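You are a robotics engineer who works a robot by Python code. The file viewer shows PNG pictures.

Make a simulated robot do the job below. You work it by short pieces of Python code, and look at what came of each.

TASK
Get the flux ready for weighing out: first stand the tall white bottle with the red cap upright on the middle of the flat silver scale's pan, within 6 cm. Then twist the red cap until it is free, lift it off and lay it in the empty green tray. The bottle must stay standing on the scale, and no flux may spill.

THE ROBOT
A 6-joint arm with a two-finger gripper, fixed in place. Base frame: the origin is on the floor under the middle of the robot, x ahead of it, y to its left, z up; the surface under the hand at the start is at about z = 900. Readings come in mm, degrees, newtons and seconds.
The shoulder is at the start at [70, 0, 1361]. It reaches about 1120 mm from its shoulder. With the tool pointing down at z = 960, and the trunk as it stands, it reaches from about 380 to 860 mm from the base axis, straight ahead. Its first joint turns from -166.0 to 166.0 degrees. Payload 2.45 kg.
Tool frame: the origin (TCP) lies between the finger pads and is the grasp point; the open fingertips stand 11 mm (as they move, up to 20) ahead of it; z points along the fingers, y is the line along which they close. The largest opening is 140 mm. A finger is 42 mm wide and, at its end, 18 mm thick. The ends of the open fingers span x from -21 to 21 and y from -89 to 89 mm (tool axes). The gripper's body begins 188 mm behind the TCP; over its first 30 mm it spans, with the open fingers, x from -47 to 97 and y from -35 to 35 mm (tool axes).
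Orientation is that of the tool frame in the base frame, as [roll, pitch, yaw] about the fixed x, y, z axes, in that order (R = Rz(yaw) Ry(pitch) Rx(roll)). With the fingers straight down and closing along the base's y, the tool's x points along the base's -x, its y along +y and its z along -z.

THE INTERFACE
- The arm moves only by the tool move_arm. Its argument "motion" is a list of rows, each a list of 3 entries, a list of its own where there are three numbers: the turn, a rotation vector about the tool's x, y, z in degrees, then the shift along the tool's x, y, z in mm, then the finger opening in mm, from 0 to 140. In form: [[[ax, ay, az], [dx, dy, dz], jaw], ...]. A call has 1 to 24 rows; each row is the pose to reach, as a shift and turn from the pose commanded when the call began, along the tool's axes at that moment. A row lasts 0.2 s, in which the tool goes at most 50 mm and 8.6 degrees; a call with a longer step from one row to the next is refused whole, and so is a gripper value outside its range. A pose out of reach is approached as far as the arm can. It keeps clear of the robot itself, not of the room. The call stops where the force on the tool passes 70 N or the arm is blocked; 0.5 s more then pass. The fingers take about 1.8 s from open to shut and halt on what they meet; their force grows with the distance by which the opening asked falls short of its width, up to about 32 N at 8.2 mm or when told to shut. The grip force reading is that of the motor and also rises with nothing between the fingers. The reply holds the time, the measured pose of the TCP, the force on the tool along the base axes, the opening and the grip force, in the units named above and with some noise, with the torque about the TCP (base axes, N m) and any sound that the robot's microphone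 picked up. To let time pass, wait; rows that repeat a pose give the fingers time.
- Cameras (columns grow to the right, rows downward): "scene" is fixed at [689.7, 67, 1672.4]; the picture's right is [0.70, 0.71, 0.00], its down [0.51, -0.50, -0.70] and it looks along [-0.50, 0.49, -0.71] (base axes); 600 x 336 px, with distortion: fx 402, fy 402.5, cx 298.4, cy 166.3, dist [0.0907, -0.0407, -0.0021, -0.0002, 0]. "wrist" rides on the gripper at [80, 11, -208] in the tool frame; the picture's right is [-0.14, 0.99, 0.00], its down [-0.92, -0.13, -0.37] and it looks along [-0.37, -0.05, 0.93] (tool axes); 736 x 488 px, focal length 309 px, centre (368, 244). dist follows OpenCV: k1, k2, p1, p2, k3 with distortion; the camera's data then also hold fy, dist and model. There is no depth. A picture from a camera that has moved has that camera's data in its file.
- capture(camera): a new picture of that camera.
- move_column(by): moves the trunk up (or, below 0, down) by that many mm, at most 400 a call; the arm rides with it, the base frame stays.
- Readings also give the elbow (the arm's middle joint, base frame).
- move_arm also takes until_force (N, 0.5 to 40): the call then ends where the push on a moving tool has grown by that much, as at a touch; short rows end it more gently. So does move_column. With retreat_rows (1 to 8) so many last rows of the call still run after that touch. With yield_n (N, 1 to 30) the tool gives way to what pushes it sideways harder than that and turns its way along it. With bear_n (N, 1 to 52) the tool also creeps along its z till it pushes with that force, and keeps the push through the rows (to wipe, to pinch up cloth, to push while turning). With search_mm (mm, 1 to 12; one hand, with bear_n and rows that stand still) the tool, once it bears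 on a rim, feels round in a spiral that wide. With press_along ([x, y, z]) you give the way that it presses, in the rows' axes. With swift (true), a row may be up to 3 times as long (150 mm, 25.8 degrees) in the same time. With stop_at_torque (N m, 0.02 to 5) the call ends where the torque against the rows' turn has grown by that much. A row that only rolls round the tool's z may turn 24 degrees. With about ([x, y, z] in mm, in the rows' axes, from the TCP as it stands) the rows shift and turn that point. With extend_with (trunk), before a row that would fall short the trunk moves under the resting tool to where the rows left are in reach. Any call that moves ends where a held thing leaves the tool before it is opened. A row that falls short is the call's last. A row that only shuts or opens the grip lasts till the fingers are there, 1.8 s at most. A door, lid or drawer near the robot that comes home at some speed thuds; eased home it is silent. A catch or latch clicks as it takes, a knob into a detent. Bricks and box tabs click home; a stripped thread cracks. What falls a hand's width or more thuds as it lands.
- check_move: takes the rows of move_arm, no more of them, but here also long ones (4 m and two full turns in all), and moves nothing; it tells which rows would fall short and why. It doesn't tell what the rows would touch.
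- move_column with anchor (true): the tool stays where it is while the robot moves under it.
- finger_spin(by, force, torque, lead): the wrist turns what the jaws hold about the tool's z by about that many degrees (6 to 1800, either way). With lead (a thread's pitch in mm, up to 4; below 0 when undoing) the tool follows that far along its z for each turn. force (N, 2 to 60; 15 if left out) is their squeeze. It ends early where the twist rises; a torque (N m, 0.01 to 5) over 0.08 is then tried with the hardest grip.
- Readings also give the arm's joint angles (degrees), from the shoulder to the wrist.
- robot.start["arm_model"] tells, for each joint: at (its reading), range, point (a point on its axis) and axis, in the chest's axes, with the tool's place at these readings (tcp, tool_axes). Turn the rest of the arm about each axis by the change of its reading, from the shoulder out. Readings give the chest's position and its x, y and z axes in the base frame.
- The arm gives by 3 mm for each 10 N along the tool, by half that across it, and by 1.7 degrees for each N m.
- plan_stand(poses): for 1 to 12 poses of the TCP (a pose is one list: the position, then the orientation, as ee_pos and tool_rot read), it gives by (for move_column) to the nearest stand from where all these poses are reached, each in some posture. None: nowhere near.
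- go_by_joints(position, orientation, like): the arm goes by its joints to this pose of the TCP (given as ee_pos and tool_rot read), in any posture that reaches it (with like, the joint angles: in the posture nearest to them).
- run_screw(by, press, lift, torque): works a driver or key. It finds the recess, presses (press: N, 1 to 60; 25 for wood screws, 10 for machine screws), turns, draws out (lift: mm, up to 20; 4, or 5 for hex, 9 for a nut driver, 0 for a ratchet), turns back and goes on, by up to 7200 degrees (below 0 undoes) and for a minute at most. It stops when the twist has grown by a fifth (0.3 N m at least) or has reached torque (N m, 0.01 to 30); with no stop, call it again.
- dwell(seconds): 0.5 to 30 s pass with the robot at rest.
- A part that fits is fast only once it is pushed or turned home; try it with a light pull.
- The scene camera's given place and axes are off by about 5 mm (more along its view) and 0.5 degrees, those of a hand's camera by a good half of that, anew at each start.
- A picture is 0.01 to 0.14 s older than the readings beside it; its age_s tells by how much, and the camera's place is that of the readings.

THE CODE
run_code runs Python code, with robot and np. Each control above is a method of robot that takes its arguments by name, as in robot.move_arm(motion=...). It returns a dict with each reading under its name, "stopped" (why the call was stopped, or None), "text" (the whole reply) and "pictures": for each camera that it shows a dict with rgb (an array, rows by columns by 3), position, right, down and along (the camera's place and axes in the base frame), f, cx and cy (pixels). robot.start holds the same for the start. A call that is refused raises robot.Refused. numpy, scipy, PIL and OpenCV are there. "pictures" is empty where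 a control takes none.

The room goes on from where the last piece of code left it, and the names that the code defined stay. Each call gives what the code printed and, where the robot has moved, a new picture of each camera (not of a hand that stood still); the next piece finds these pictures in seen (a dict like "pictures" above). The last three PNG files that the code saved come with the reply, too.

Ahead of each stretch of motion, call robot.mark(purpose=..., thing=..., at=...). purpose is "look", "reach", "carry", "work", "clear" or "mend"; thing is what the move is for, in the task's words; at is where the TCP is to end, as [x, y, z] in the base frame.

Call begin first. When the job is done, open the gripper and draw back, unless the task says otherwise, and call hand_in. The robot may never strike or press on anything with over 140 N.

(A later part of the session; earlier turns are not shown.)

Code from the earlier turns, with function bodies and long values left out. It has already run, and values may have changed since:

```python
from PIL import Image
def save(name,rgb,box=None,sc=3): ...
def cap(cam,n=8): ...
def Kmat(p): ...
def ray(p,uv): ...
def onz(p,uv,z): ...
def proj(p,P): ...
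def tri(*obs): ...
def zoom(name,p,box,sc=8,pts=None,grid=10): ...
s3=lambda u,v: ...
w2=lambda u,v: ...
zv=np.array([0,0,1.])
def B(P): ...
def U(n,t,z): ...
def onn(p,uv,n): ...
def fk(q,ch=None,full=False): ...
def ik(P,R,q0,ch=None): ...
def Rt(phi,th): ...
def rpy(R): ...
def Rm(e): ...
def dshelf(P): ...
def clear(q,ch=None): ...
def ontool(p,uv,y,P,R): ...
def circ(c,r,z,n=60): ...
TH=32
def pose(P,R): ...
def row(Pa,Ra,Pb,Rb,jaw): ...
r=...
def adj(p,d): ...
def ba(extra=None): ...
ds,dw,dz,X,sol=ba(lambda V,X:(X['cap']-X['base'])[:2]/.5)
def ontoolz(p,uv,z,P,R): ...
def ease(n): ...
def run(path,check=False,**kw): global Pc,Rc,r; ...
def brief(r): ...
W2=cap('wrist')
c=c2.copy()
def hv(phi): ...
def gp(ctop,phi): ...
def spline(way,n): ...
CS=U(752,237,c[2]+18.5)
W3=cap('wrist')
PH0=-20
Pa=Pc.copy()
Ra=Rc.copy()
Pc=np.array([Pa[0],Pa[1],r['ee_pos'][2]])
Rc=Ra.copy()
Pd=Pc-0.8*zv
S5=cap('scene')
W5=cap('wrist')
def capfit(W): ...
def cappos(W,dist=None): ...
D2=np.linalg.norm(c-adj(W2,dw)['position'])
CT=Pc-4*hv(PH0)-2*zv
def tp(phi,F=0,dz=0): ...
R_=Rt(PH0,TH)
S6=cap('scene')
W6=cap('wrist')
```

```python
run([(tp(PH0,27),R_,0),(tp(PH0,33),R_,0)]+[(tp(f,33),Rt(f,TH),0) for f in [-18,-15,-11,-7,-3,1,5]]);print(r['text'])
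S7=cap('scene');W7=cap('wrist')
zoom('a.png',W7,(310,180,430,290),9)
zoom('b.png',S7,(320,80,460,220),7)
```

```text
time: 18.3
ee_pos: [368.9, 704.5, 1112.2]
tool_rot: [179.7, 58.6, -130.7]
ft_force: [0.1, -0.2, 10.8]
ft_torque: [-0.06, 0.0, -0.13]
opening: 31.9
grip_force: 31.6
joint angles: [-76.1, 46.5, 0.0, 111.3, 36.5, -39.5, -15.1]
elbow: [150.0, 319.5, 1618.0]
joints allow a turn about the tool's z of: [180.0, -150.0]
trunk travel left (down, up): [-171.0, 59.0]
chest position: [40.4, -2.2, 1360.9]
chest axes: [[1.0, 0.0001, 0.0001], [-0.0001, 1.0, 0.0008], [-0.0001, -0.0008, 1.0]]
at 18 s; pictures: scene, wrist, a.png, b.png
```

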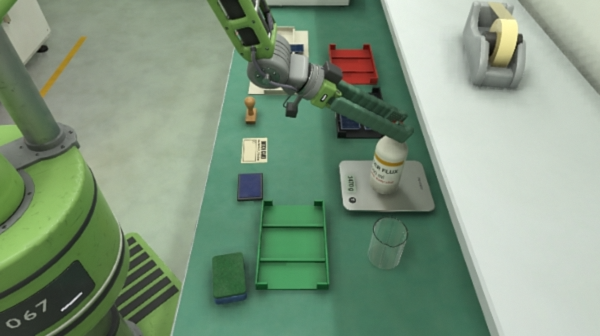

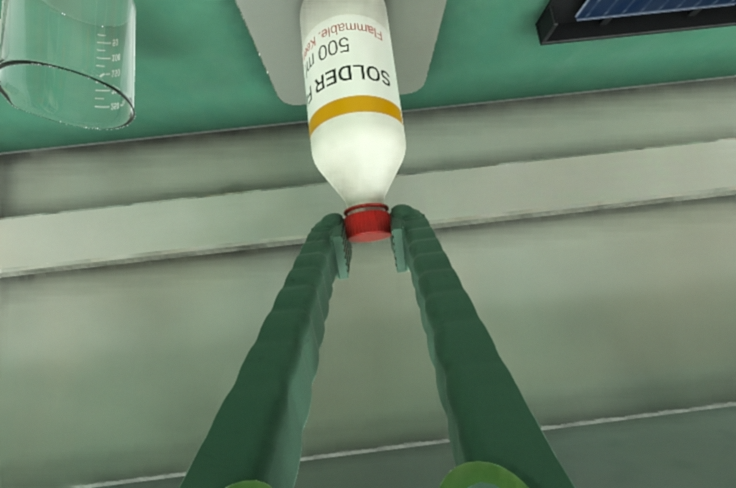

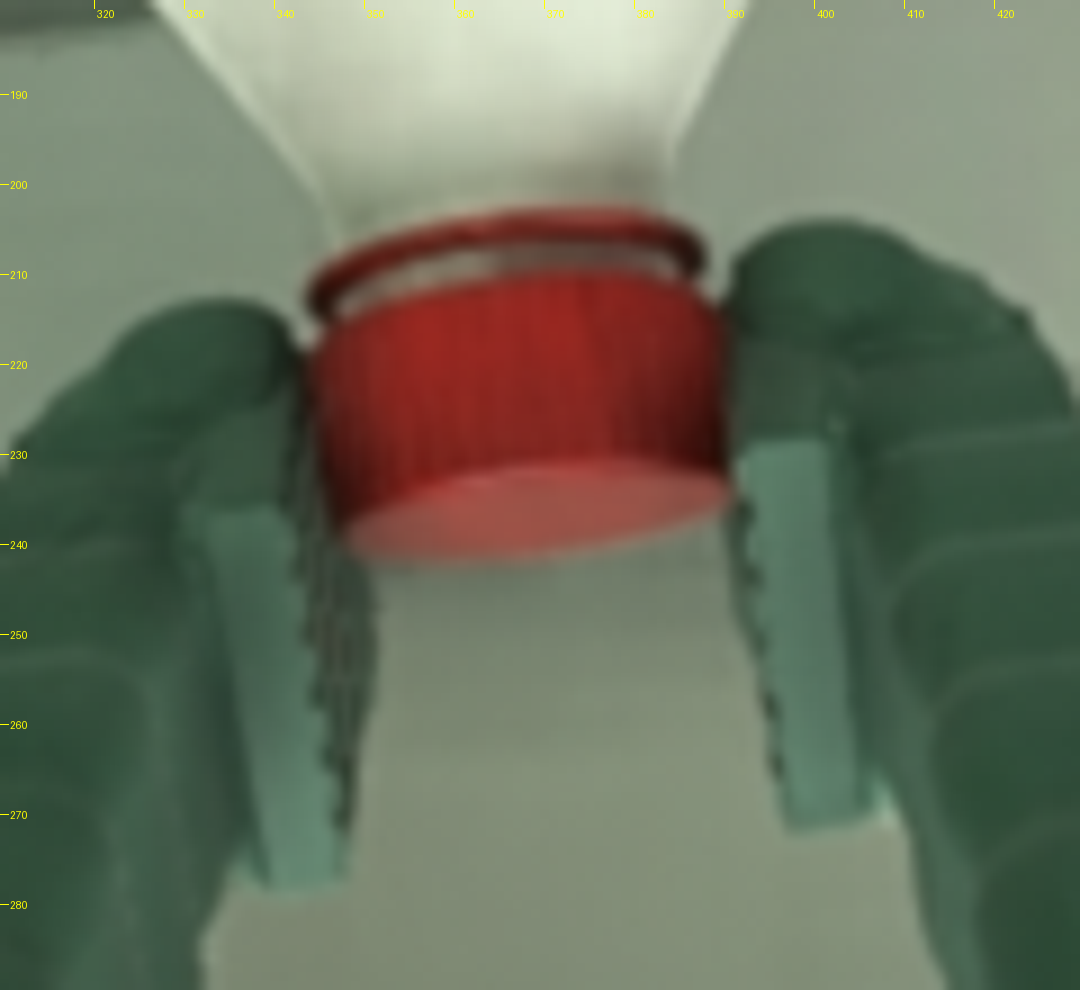

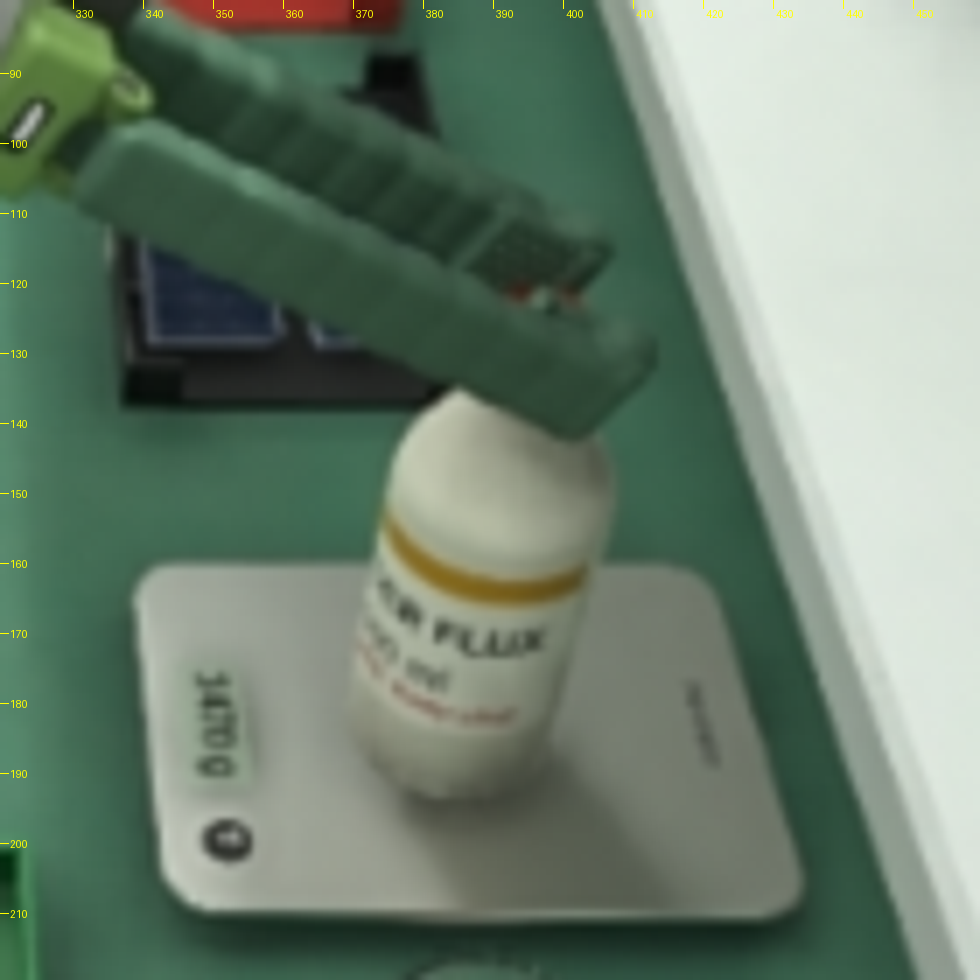

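```python
up_t=Rt(0,TH).T@zv
ab=Rt(0,TH).T@(-4*hv(0)-2*zv)
def turnrows(angs,jaw=0): return [[[float(x) for x in up_t*a],[0.,0.,0.],jaw] for a in angs]
r=robot.move_arm(motion=turnrows([0,0,0,0,0,1,3,6,9,12,15,18,20]),about=[float(x) for x in ab],bear_n=30,press_along=[float(x) for x in -up_t]);print(r['text'])
S8=cap('scene');W8=cap('wrist')
zoom('a.png',W8,(310,180,430,290),9)
zoom('b.png',S8,(320,80,460,220),7)
```

```text
time: 21.3
ee_pos: [368.4, 707.5, 1111.2]
tool_rot: [179.6, 59.5, -111.1]
ft_force: [-0.4, 0.8, 30.3]
ft_torque: [0.05, 0.25, -0.31]
opening: 31.6
grip_force: 31.7
joint angles: [-65.8, 46.1, 0.0, 114.1, -5.0, -39.6, 2.2]
elbow: [204.6, 299.6, 1621.1]
joints allow a turn about the tool's z of: [170.0, -170.0]
trunk travel left (down, up): [-171.0, 59.0]
chest position: [39.2, -2.0, 1361.4]
chest axes: [[1.0, 0.0, 0.0009], [0.0, 1.0, 0.0017], [-0.0009, -0.0017, 1.0]]
at 21 s; pictures: scene, wrist, a.png, b.png
```

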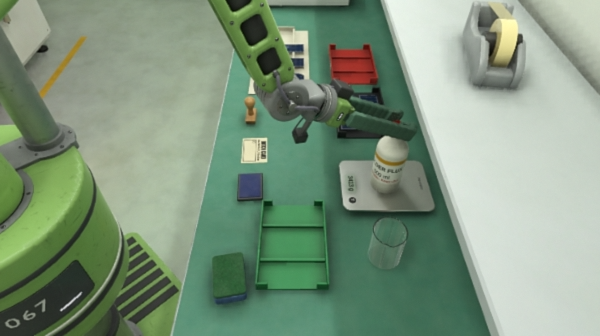

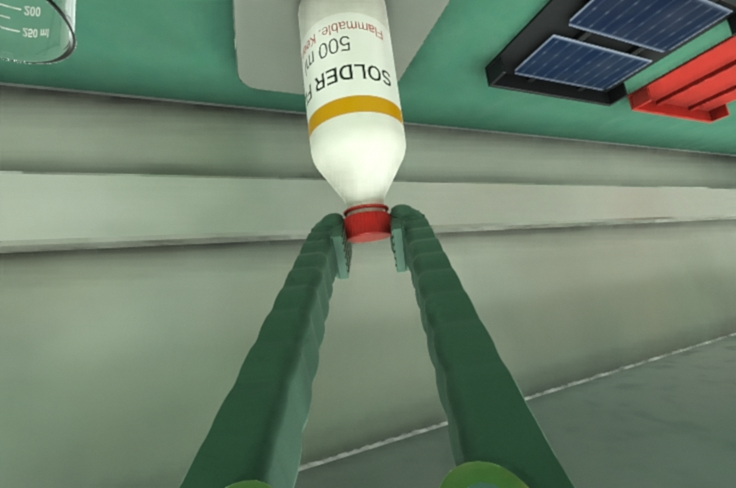

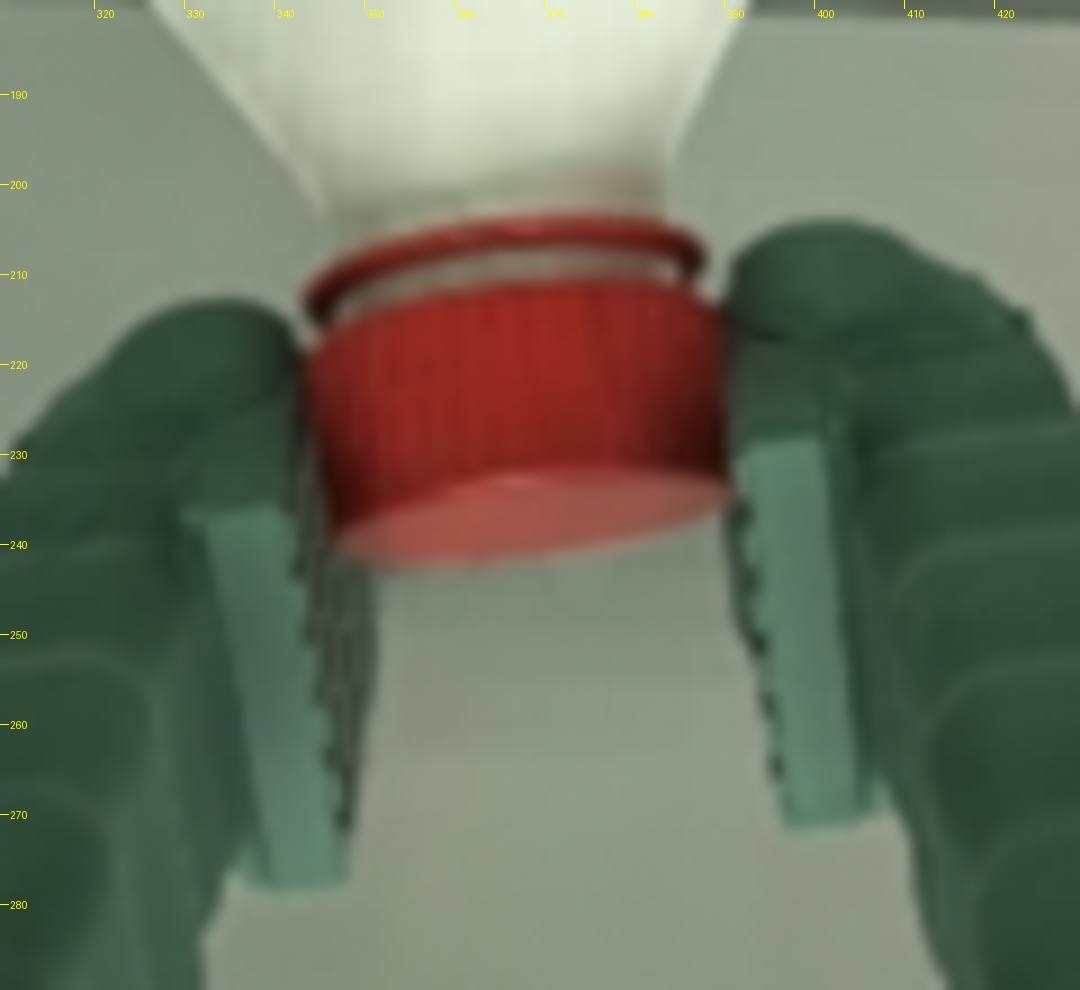

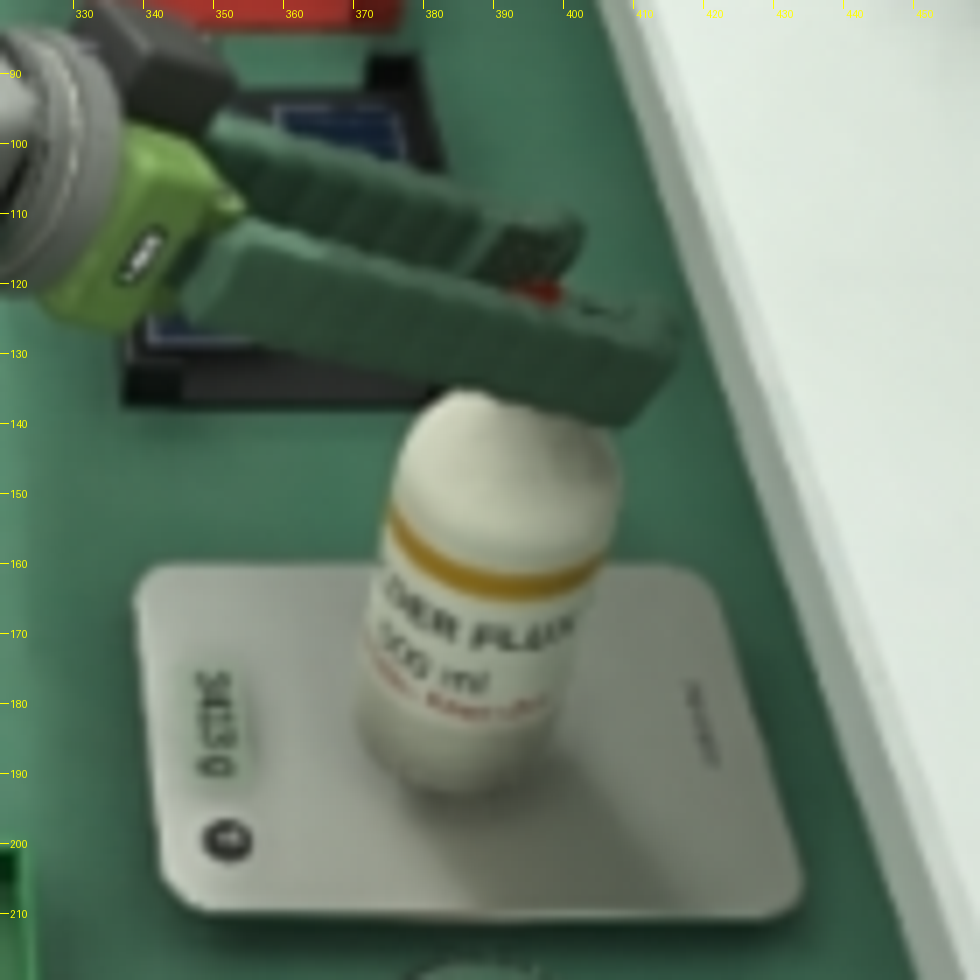

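```python
r=robot.move_arm(motion=turnrows([0,0,0,0,1,3,5,7,9,11,13]),about=[float(x) for x in ab],bear_n=44,press_along=[float(x) for x in -up_t]);print(r['text'])
S9=cap('scene');W9=cap('wrist')
zoom('a.png',W9,(310,180,430,290),9)
zoom('b.png',S9,(320,80,460,220),7)
Image.fromarray(np.hstack([W[ 'rgb'][0:290,285:425] for W in (W6,W7,W8,W9)])).resize((560*3,290*3),Image.BICUBIC).save('c.png')
```

```text
time: 23.8
ee_pos: [368.4, 707.7, 1110.7]
tool_rot: [-179.7, 60.1, -97.6]
ft_force: [-2.3, 1.7, 42.3]
ft_torque: [0.12, 0.22, -0.35]
opening: 31.6
grip_force: 31.5
joint angles: [-59.0, 47.4, 0.0, 111.5, -31.4, -41.1, 12.4]
elbow: [241.8, 283.1, 1613.2]
joints allow a turn about the tool's z of: [160.0, -180.0]
trunk travel left (down, up): [-171.0, 59.0]
chest position: [37.9, -2.1, 1361.6]
chest axes: [[1.0, 0.0001, 0.001], [-0.0001, 1.0, 0.0023], [-0.001, -0.0023, 1.0]]
at 24 s; pictures: scene, wrist, a.png, b.png, c.png
```

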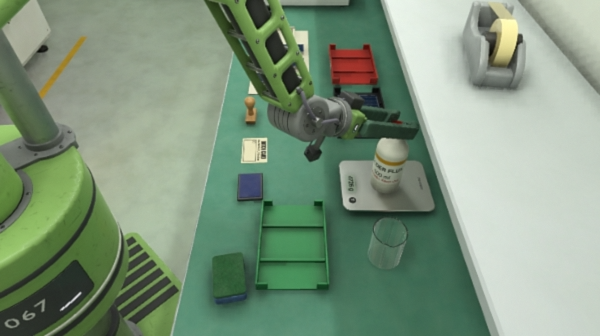

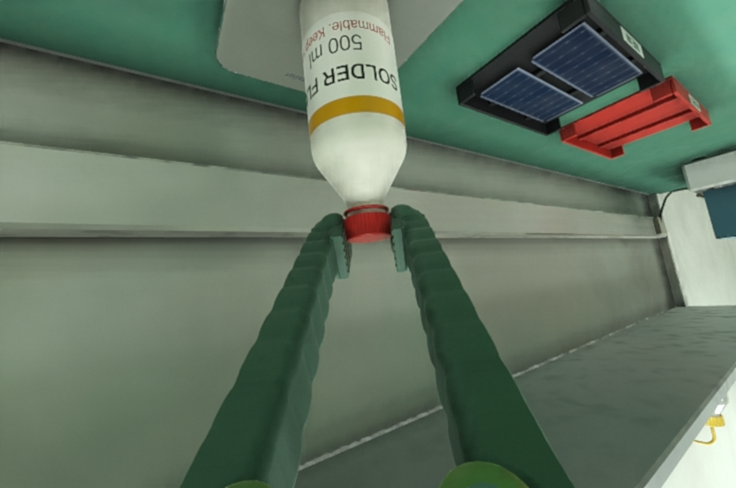

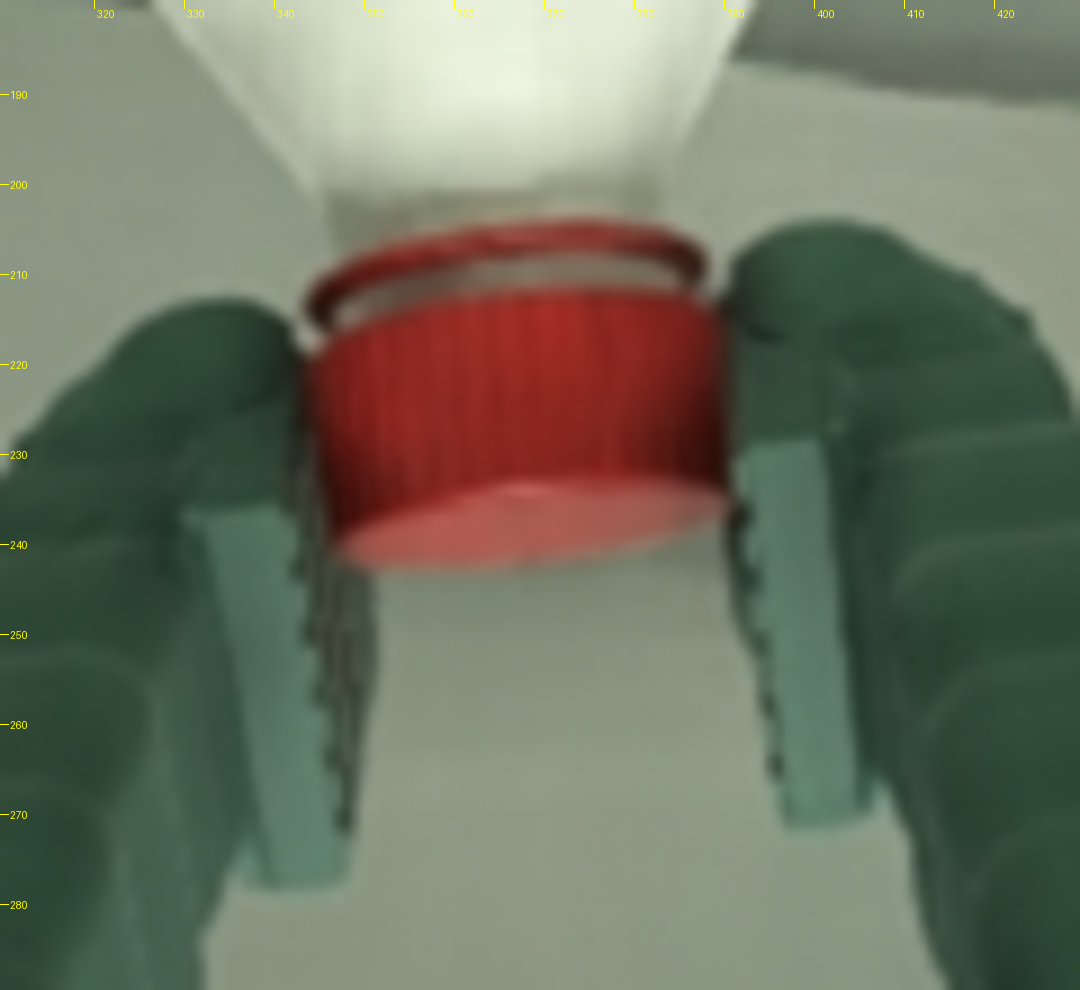

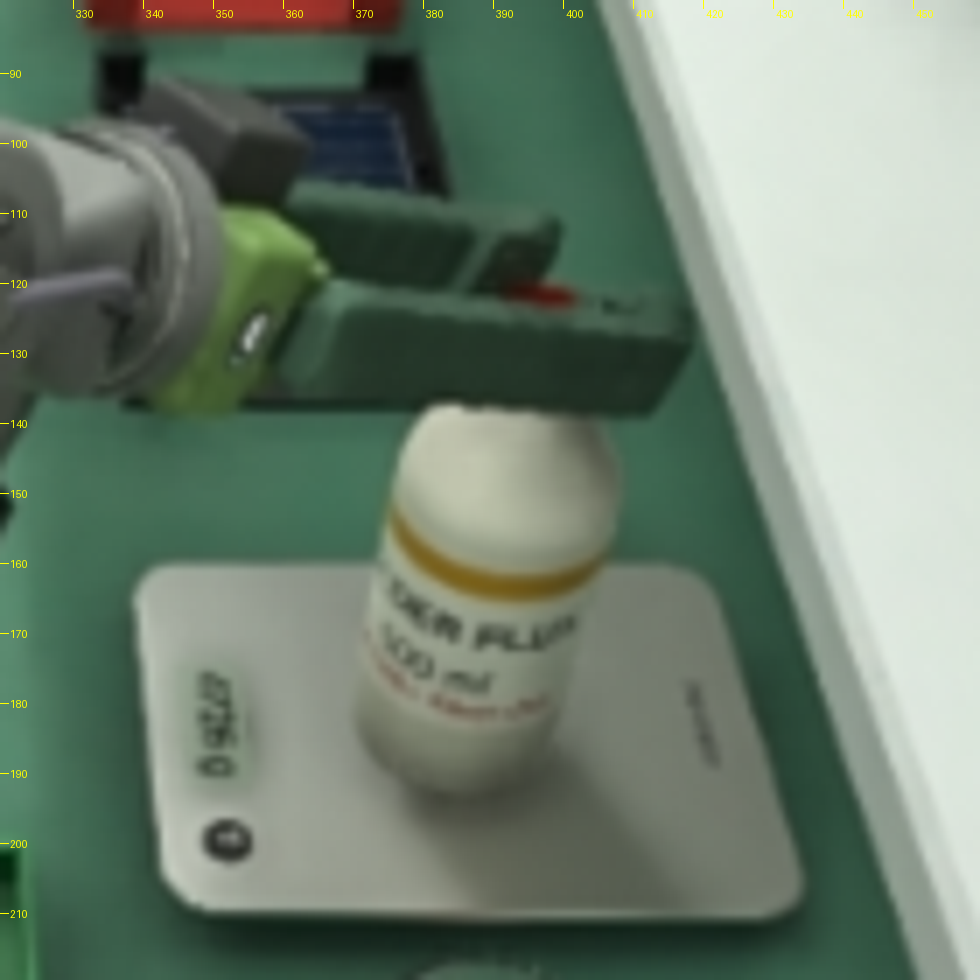

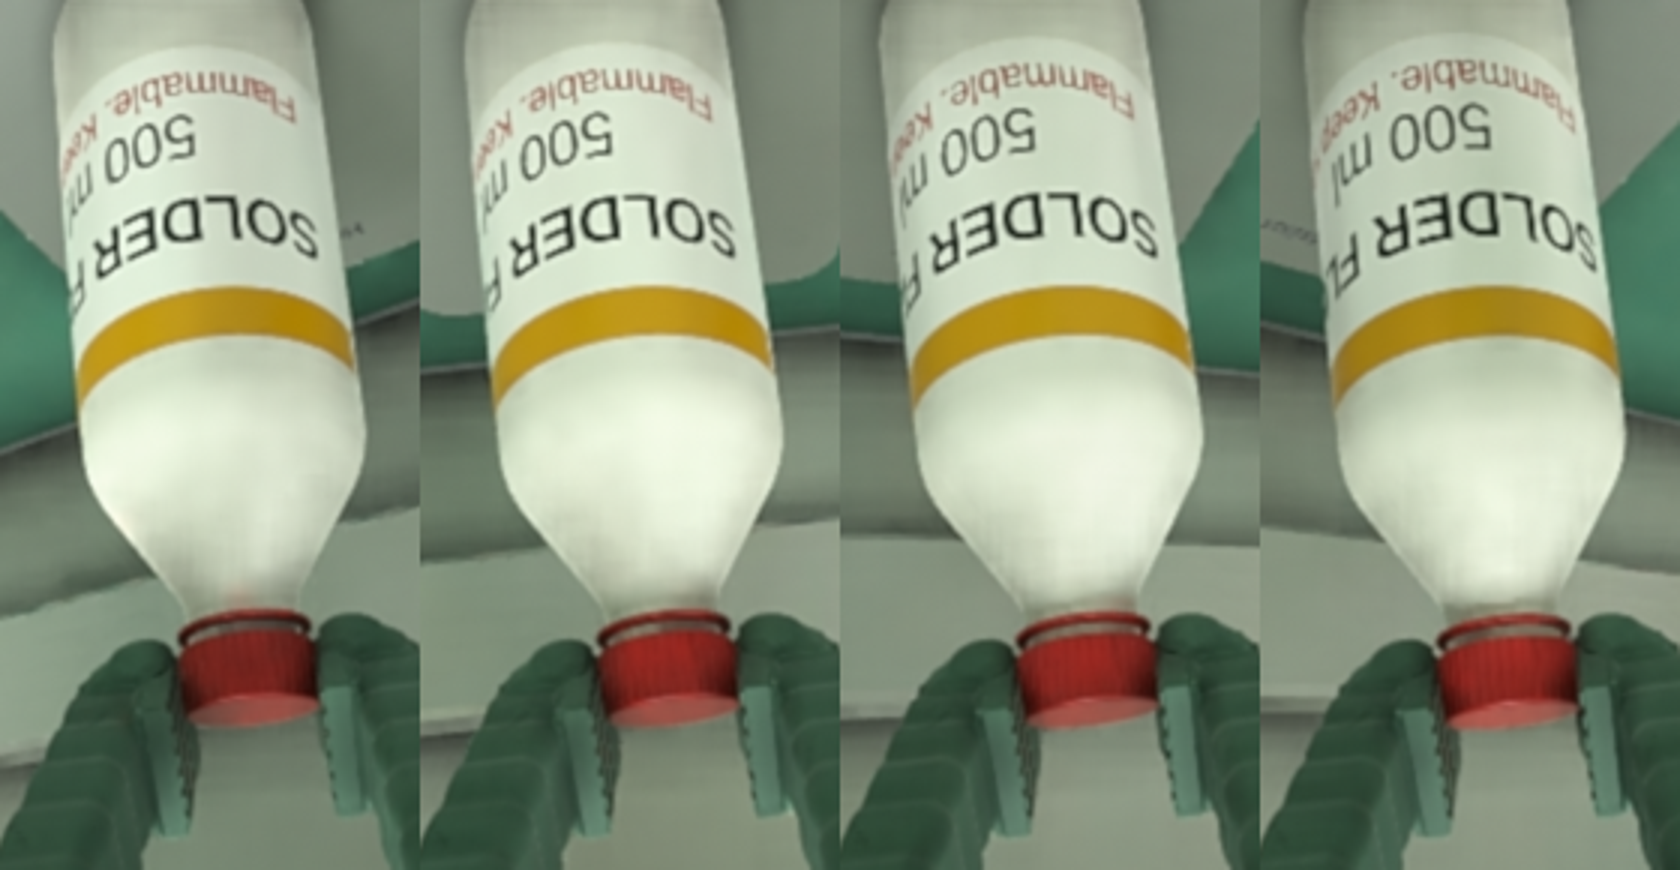

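```python
qn=np.array(r['joint angles'])
print(clear(ik(np.array(r['ee_pos']),Rt(55,30),qn)[0]))
r=robot.move_arm(motion=turnrows([1,3,6,9,12,15,17]),about=[float(x) for x in ab],bear_n=43,press_along=[float(x) for x in -up_t]);print(r['text'])
S10=cap('scene');W10=cap('wrist')
zoom('a.png',W10,(310,180,430,290),9)
zoom('b.png',S10,(320,80,460,220),7)
Image.fromarray(np.hstack([W[ 'rgb'][0:290,285:425] for W in (W7,W8,W9,W10)])).resize((560*3,290*3),Image.BICUBIC).save('c.png')
```

```text
[90.27 88.76 94.66]
time: 25.7
ee_pos: [366.3, 708.6, 1112.0]
tool_rot: [-179.2, 59.9, -79.5]
ft_force: [-0.5, 4.0, 45.7]
ft_torque: [-0.06, 0.17, -0.14]
opening: 31.6
grip_force: 32.2
joint angles: [-51.7, 50.6, 0.0, 102.4, -65.9, -44.6, 28.3]
elbow: [283.3, 271.1, 1594.5]
joints allow a turn about the tool's z of: [140.0, -200.0]
trunk travel left (down, up): [-171.0, 59.0]
chest position: [37.9, -2.7, 1360.7]
chest axes: [[1.0, 0.0, 0.0015], [0.0, 1.0, 0.0023], [-0.0015, -0.0023, 1.0]]
at 26 s; pictures: scene, wrist, a.png, b.png, c.png
```

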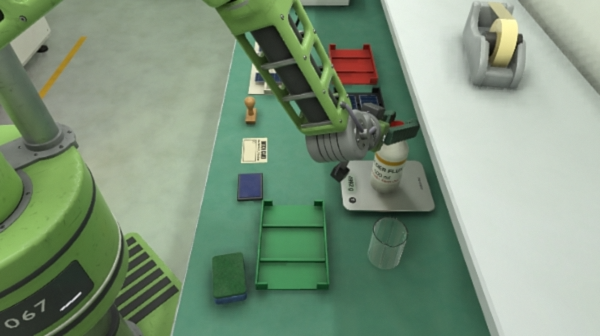

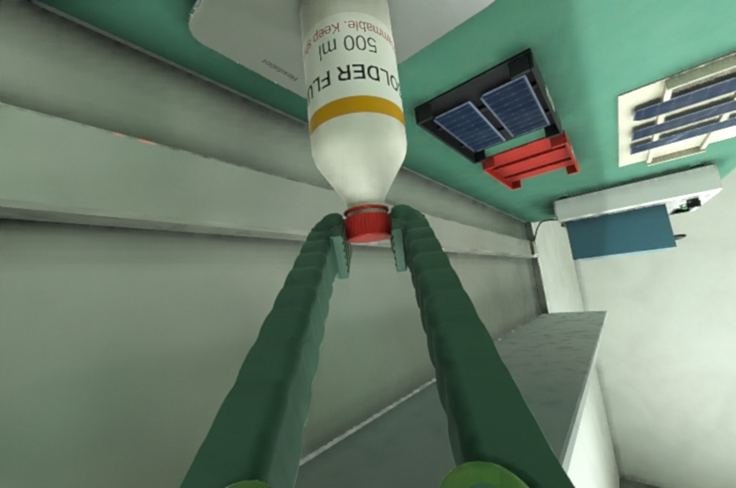

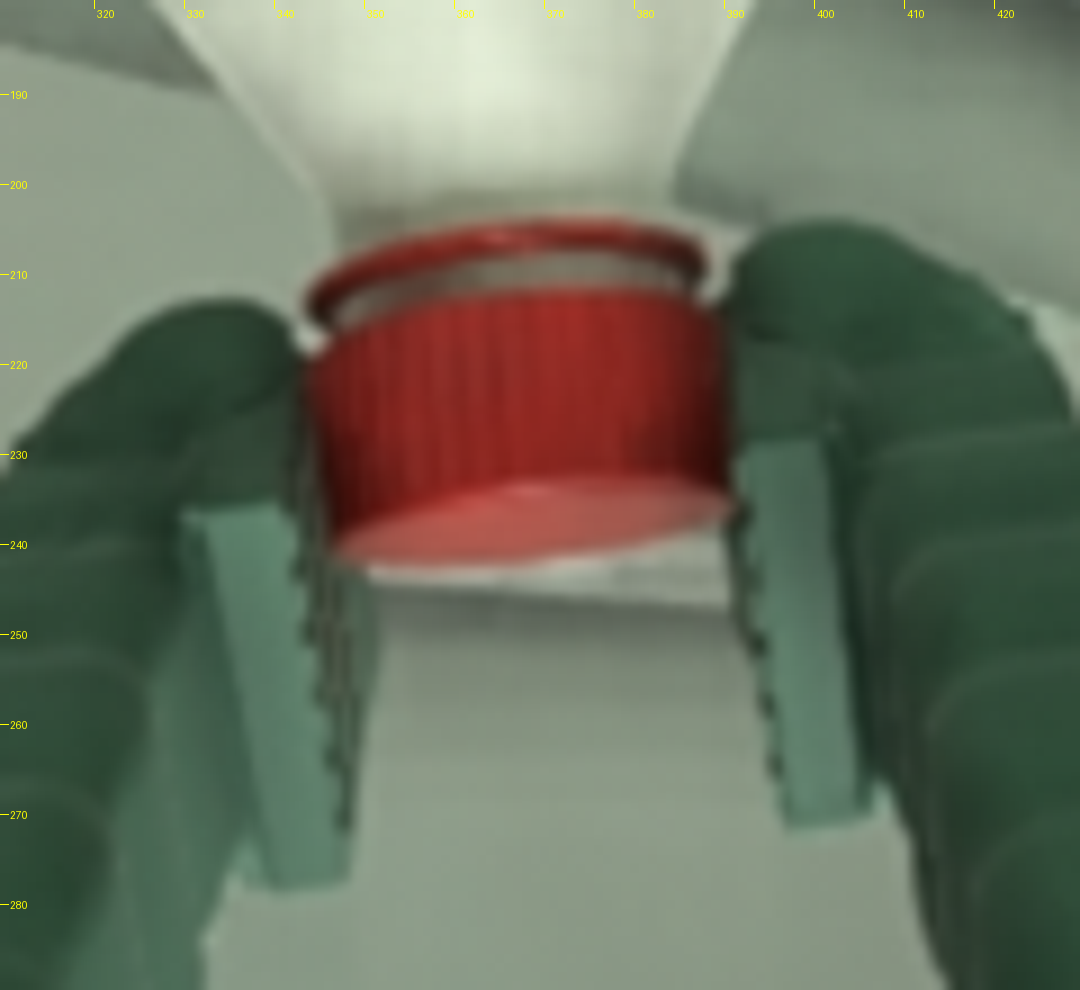

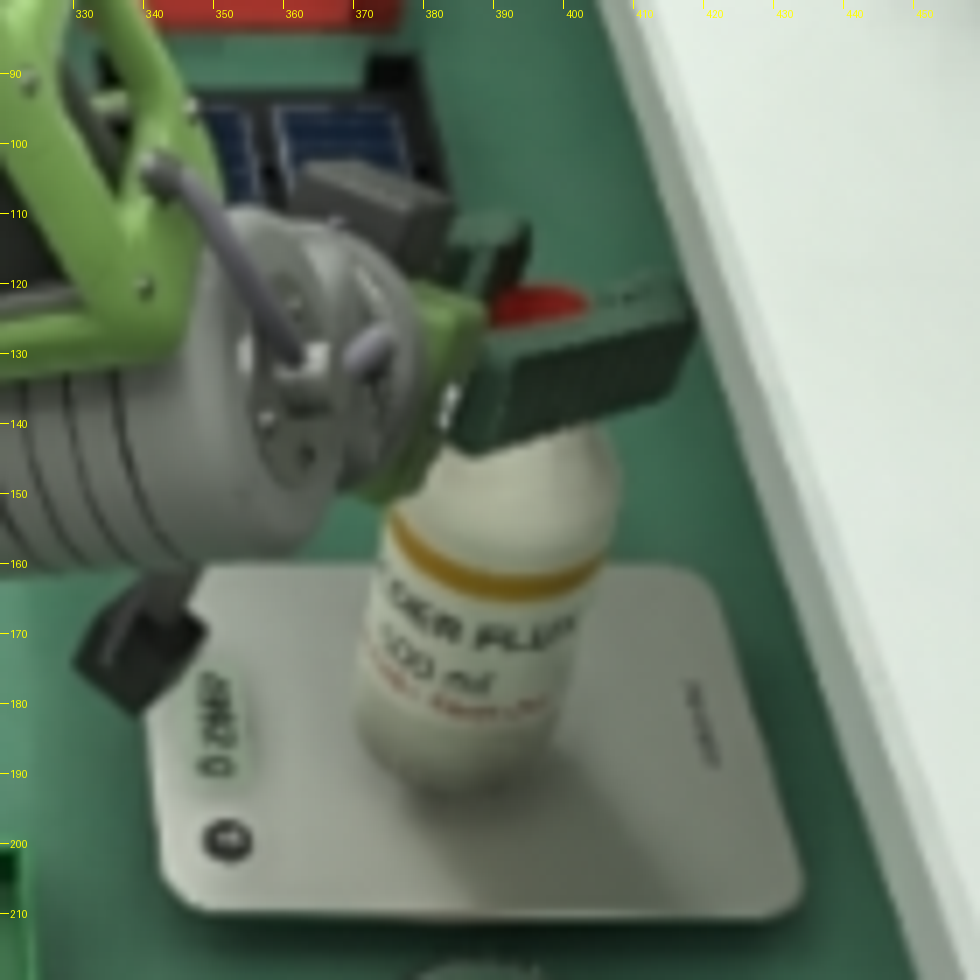

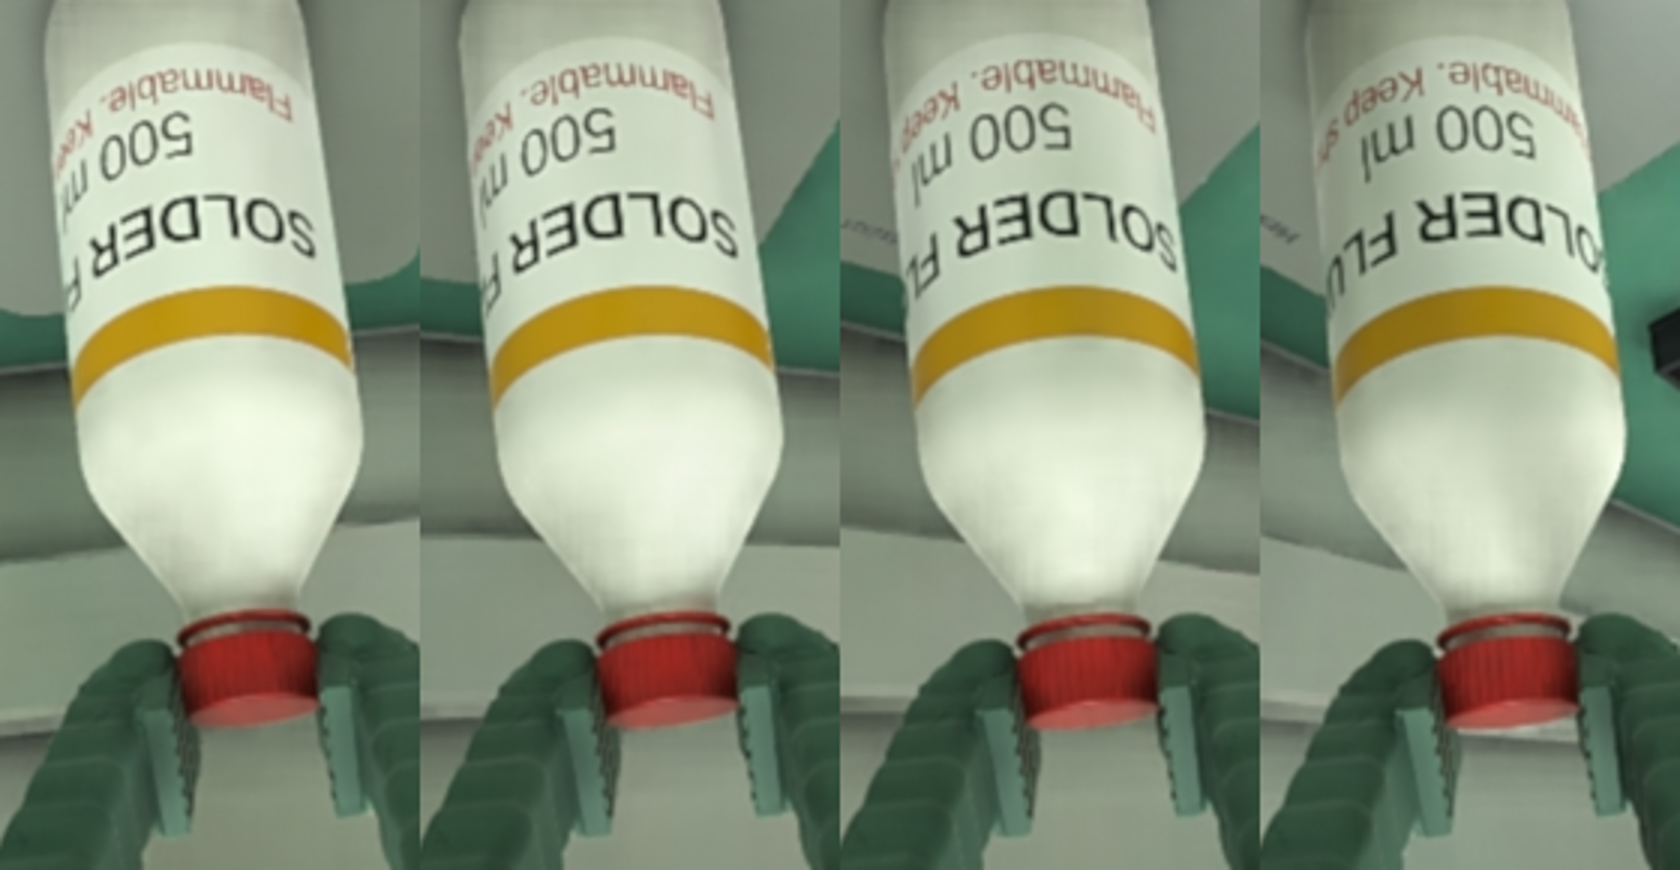

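```python
R55=Rt(55,TH)
sh=R55.T@np.array([2.3,2.5,0])
r=robot.move_arm(motion=[[[0,0,0],[float(x) for x in sh*k],0] for k in [.3,.6,.85,1,1,1]],bear_n=1.5,press_along=[float(x) for x in -up_t]);print(r['text'])
S11=cap('scene');W11=cap('wrist')
zoom('a.png',W11,(310,180,430,290),9)
zoom('b.png',S11,(320,80,460,220),7)
```

```text
time: 27.0
ee_pos: [366.8, 708.6, 1112.1]
tool_rot: [-179.8, 58.6, -79.9]
ft_force: [0.3, 1.1, 3.0]
mean force: [0.06, 1.16, 3.25]
ft_torque: [0.28, 0.0, 0.0]
opening: 31.6
grip_force: 31.7
joint angles: [-51.8, 49.8, 0.0, 102.4, -67.6, -43.4, 30.2]
elbow: [281.0, 269.5, 1599.2]
joints allow a turn about the tool's z of: [140.0, -200.0]
trunk travel left (down, up): [-171.0, 59.0]
chest position: [40.0, -0.2, 1361.9]
chest axes: [[1.0, 0.0, 0.0002], [0.0, 1.0, 0.0002], [-0.0002, -0.0002, 1.0]]
at 27 s; pictures: scene, wrist, a.png, b.png
```

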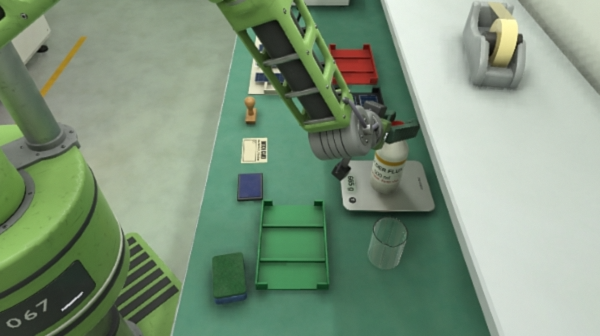

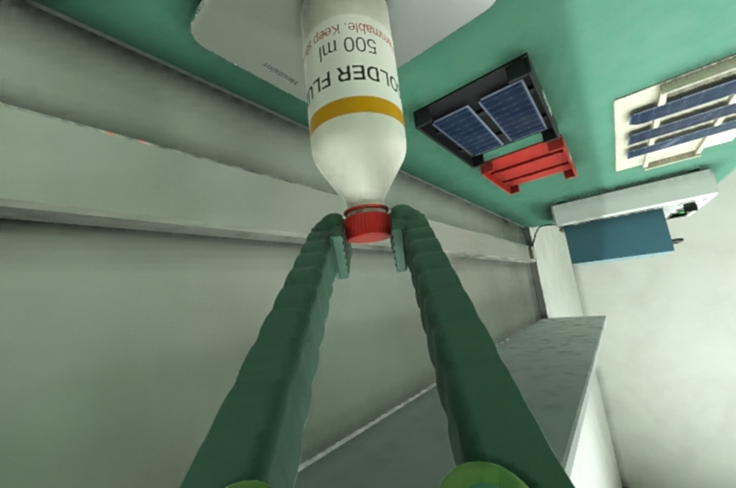

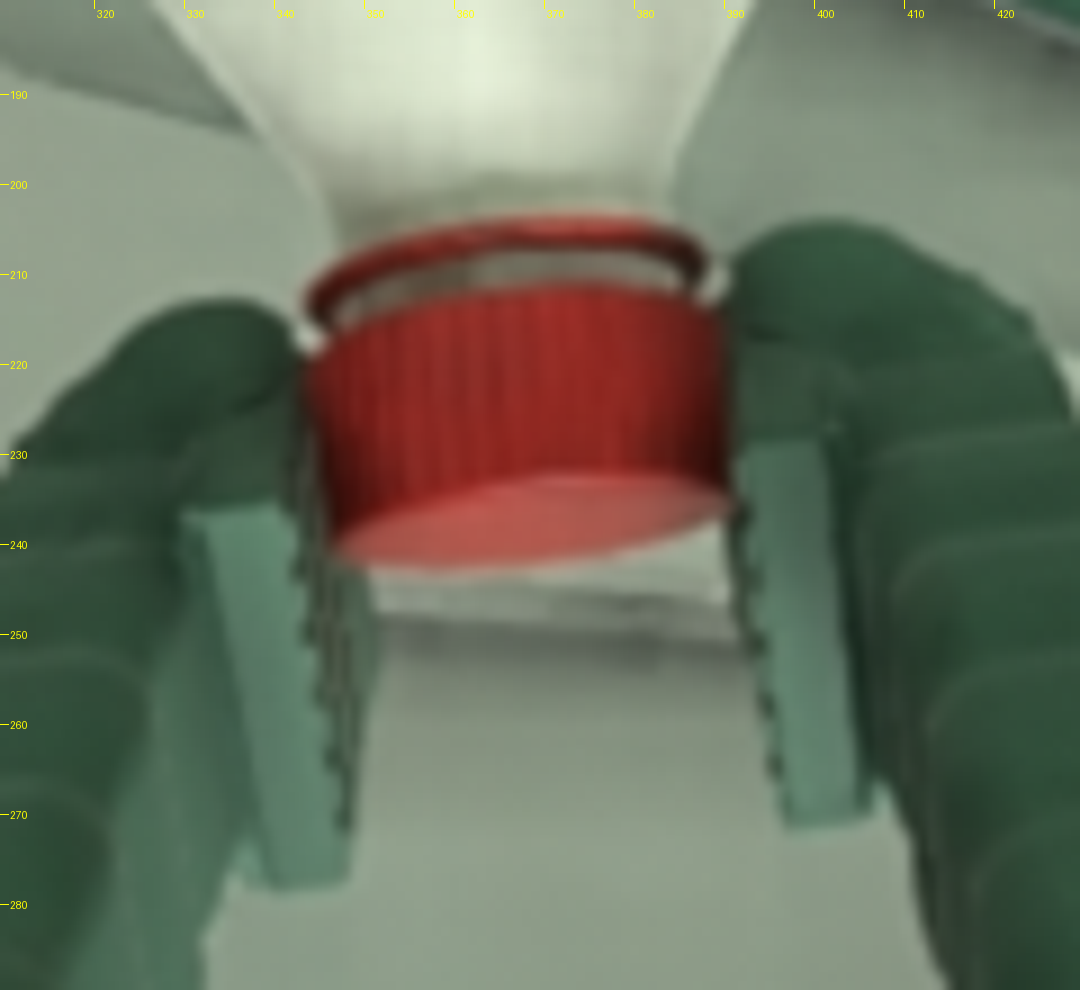

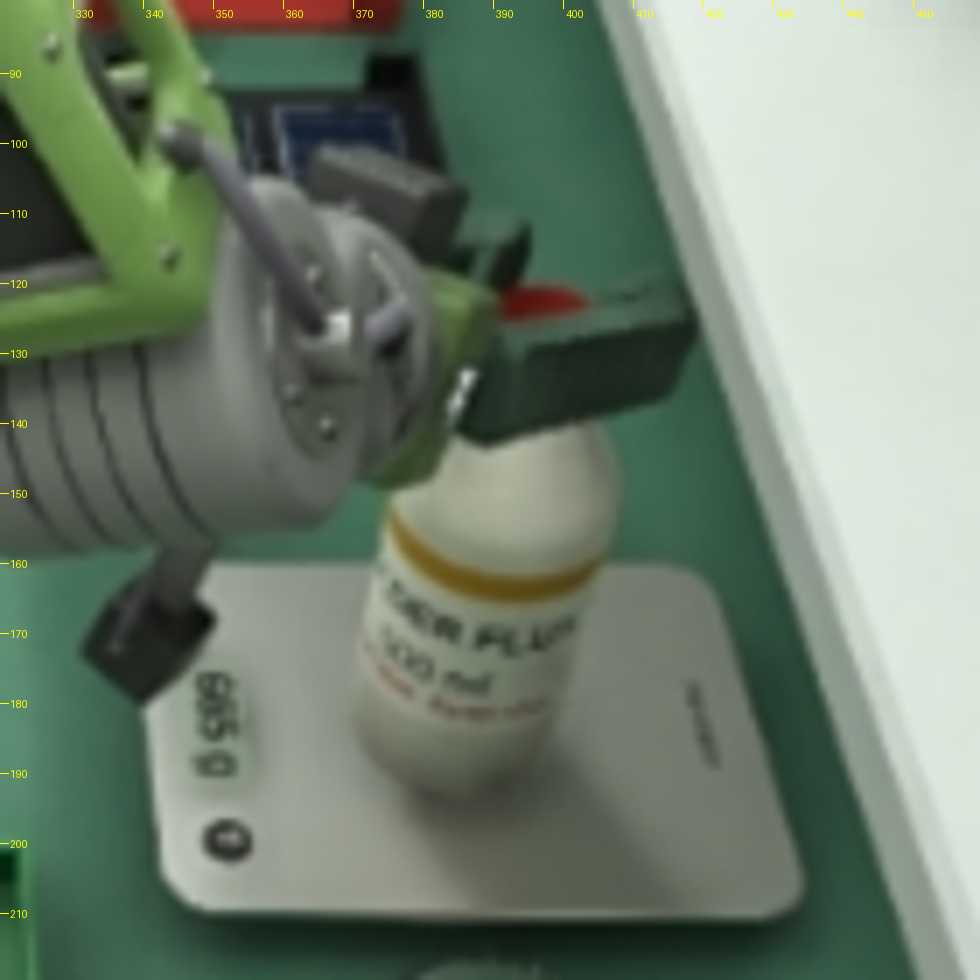

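```python
Pc=np.array([365.9,708.1,1111.3]);Rc=R55.copy()
CT=np.array([367.0,704.3,1110.7])
def back(p1=55,p0=PH0,n=14,jaw=46):
    return [(tp(f),Rt(f,TH),jaw) for f in p1+(p0-p1)*ease(n)]
path=[(Pc,Rc,46)]+back()
print(run(path,check=True))
robot.mark(purpose='work',thing='red cap',at=[float(x) for x in tp(PH0)])
run(path);print(r['text'])
def capfit(W):
    im=W['rgb'].astype(float)
    red=(im[...,0]-im[...,1])/(im[...,0]+im[...,1]+10)
    m=(red>0.15);m[:185]=0;m[255:]=0;m[:,:330]=0;m[:,410:]=0
    v,u=np.nonzero(m);a=0.99*(u-368)-0.14*(v-244);b=0.14*(u-368)+0.99*(v-244)
    top=np.percentile(b,99.5);sel=(b>top-20)&(b<top-8)
    ac=a[sel].mean();w=sel.sum()/12;bc=top-4.3
    return np.array([368+0.99*ac+0.14*bc,244-0.14*ac+0.99*bc,w,top-np.percentile(b,0.5)])
S12=cap('scene');W12=cap('wrist')
for W in (W2,W3,W5,W6,W11,W12): print(capfit(W))
zoom('a.png',W12,(310,180,430,290),9)
zoom('b.png',S12,(320,80,460,220),7)
```

```text
every row is in reach
time: 30.9
ee_pos: [371.9, 705.1, 1111.8]
tool_rot: [179.8, 57.8, -155.2]
ft_force: [0.4, -0.1, 0.2]
ft_torque: [-0.03, 0.0, -0.01]
opening: 45.9
grip_force: 0.1
joint angles: [-84.5, 52.2, 0.0, 95.3, 84.1, -47.2, -39.0]
elbow: [104.7, 353.5, 1583.1]
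joints allow a turn about the tool's z of: [210.0, -130.0]
trunk travel left (down, up): [-171.0, 59.0]
chest position: [40.2, 0.3, 1362.0]
chest axes: [[1.0, 0.0, 0.0], [0.0, 1.0, -0.0002], [0.0, 0.0002, 1.0]]
[369.47 237.42  44.    36.6 ]
[368.41 236.16  45.42  37.32]
[370.18 235.7   44.58  37.76]
[368.64 236.41  45.    37.46]
[368.95 237.24  46.33  37.19]
[370.86 237.14  45.5   38.64]
at 31 s; pictures: scene, wrist, a.png, b.png
```

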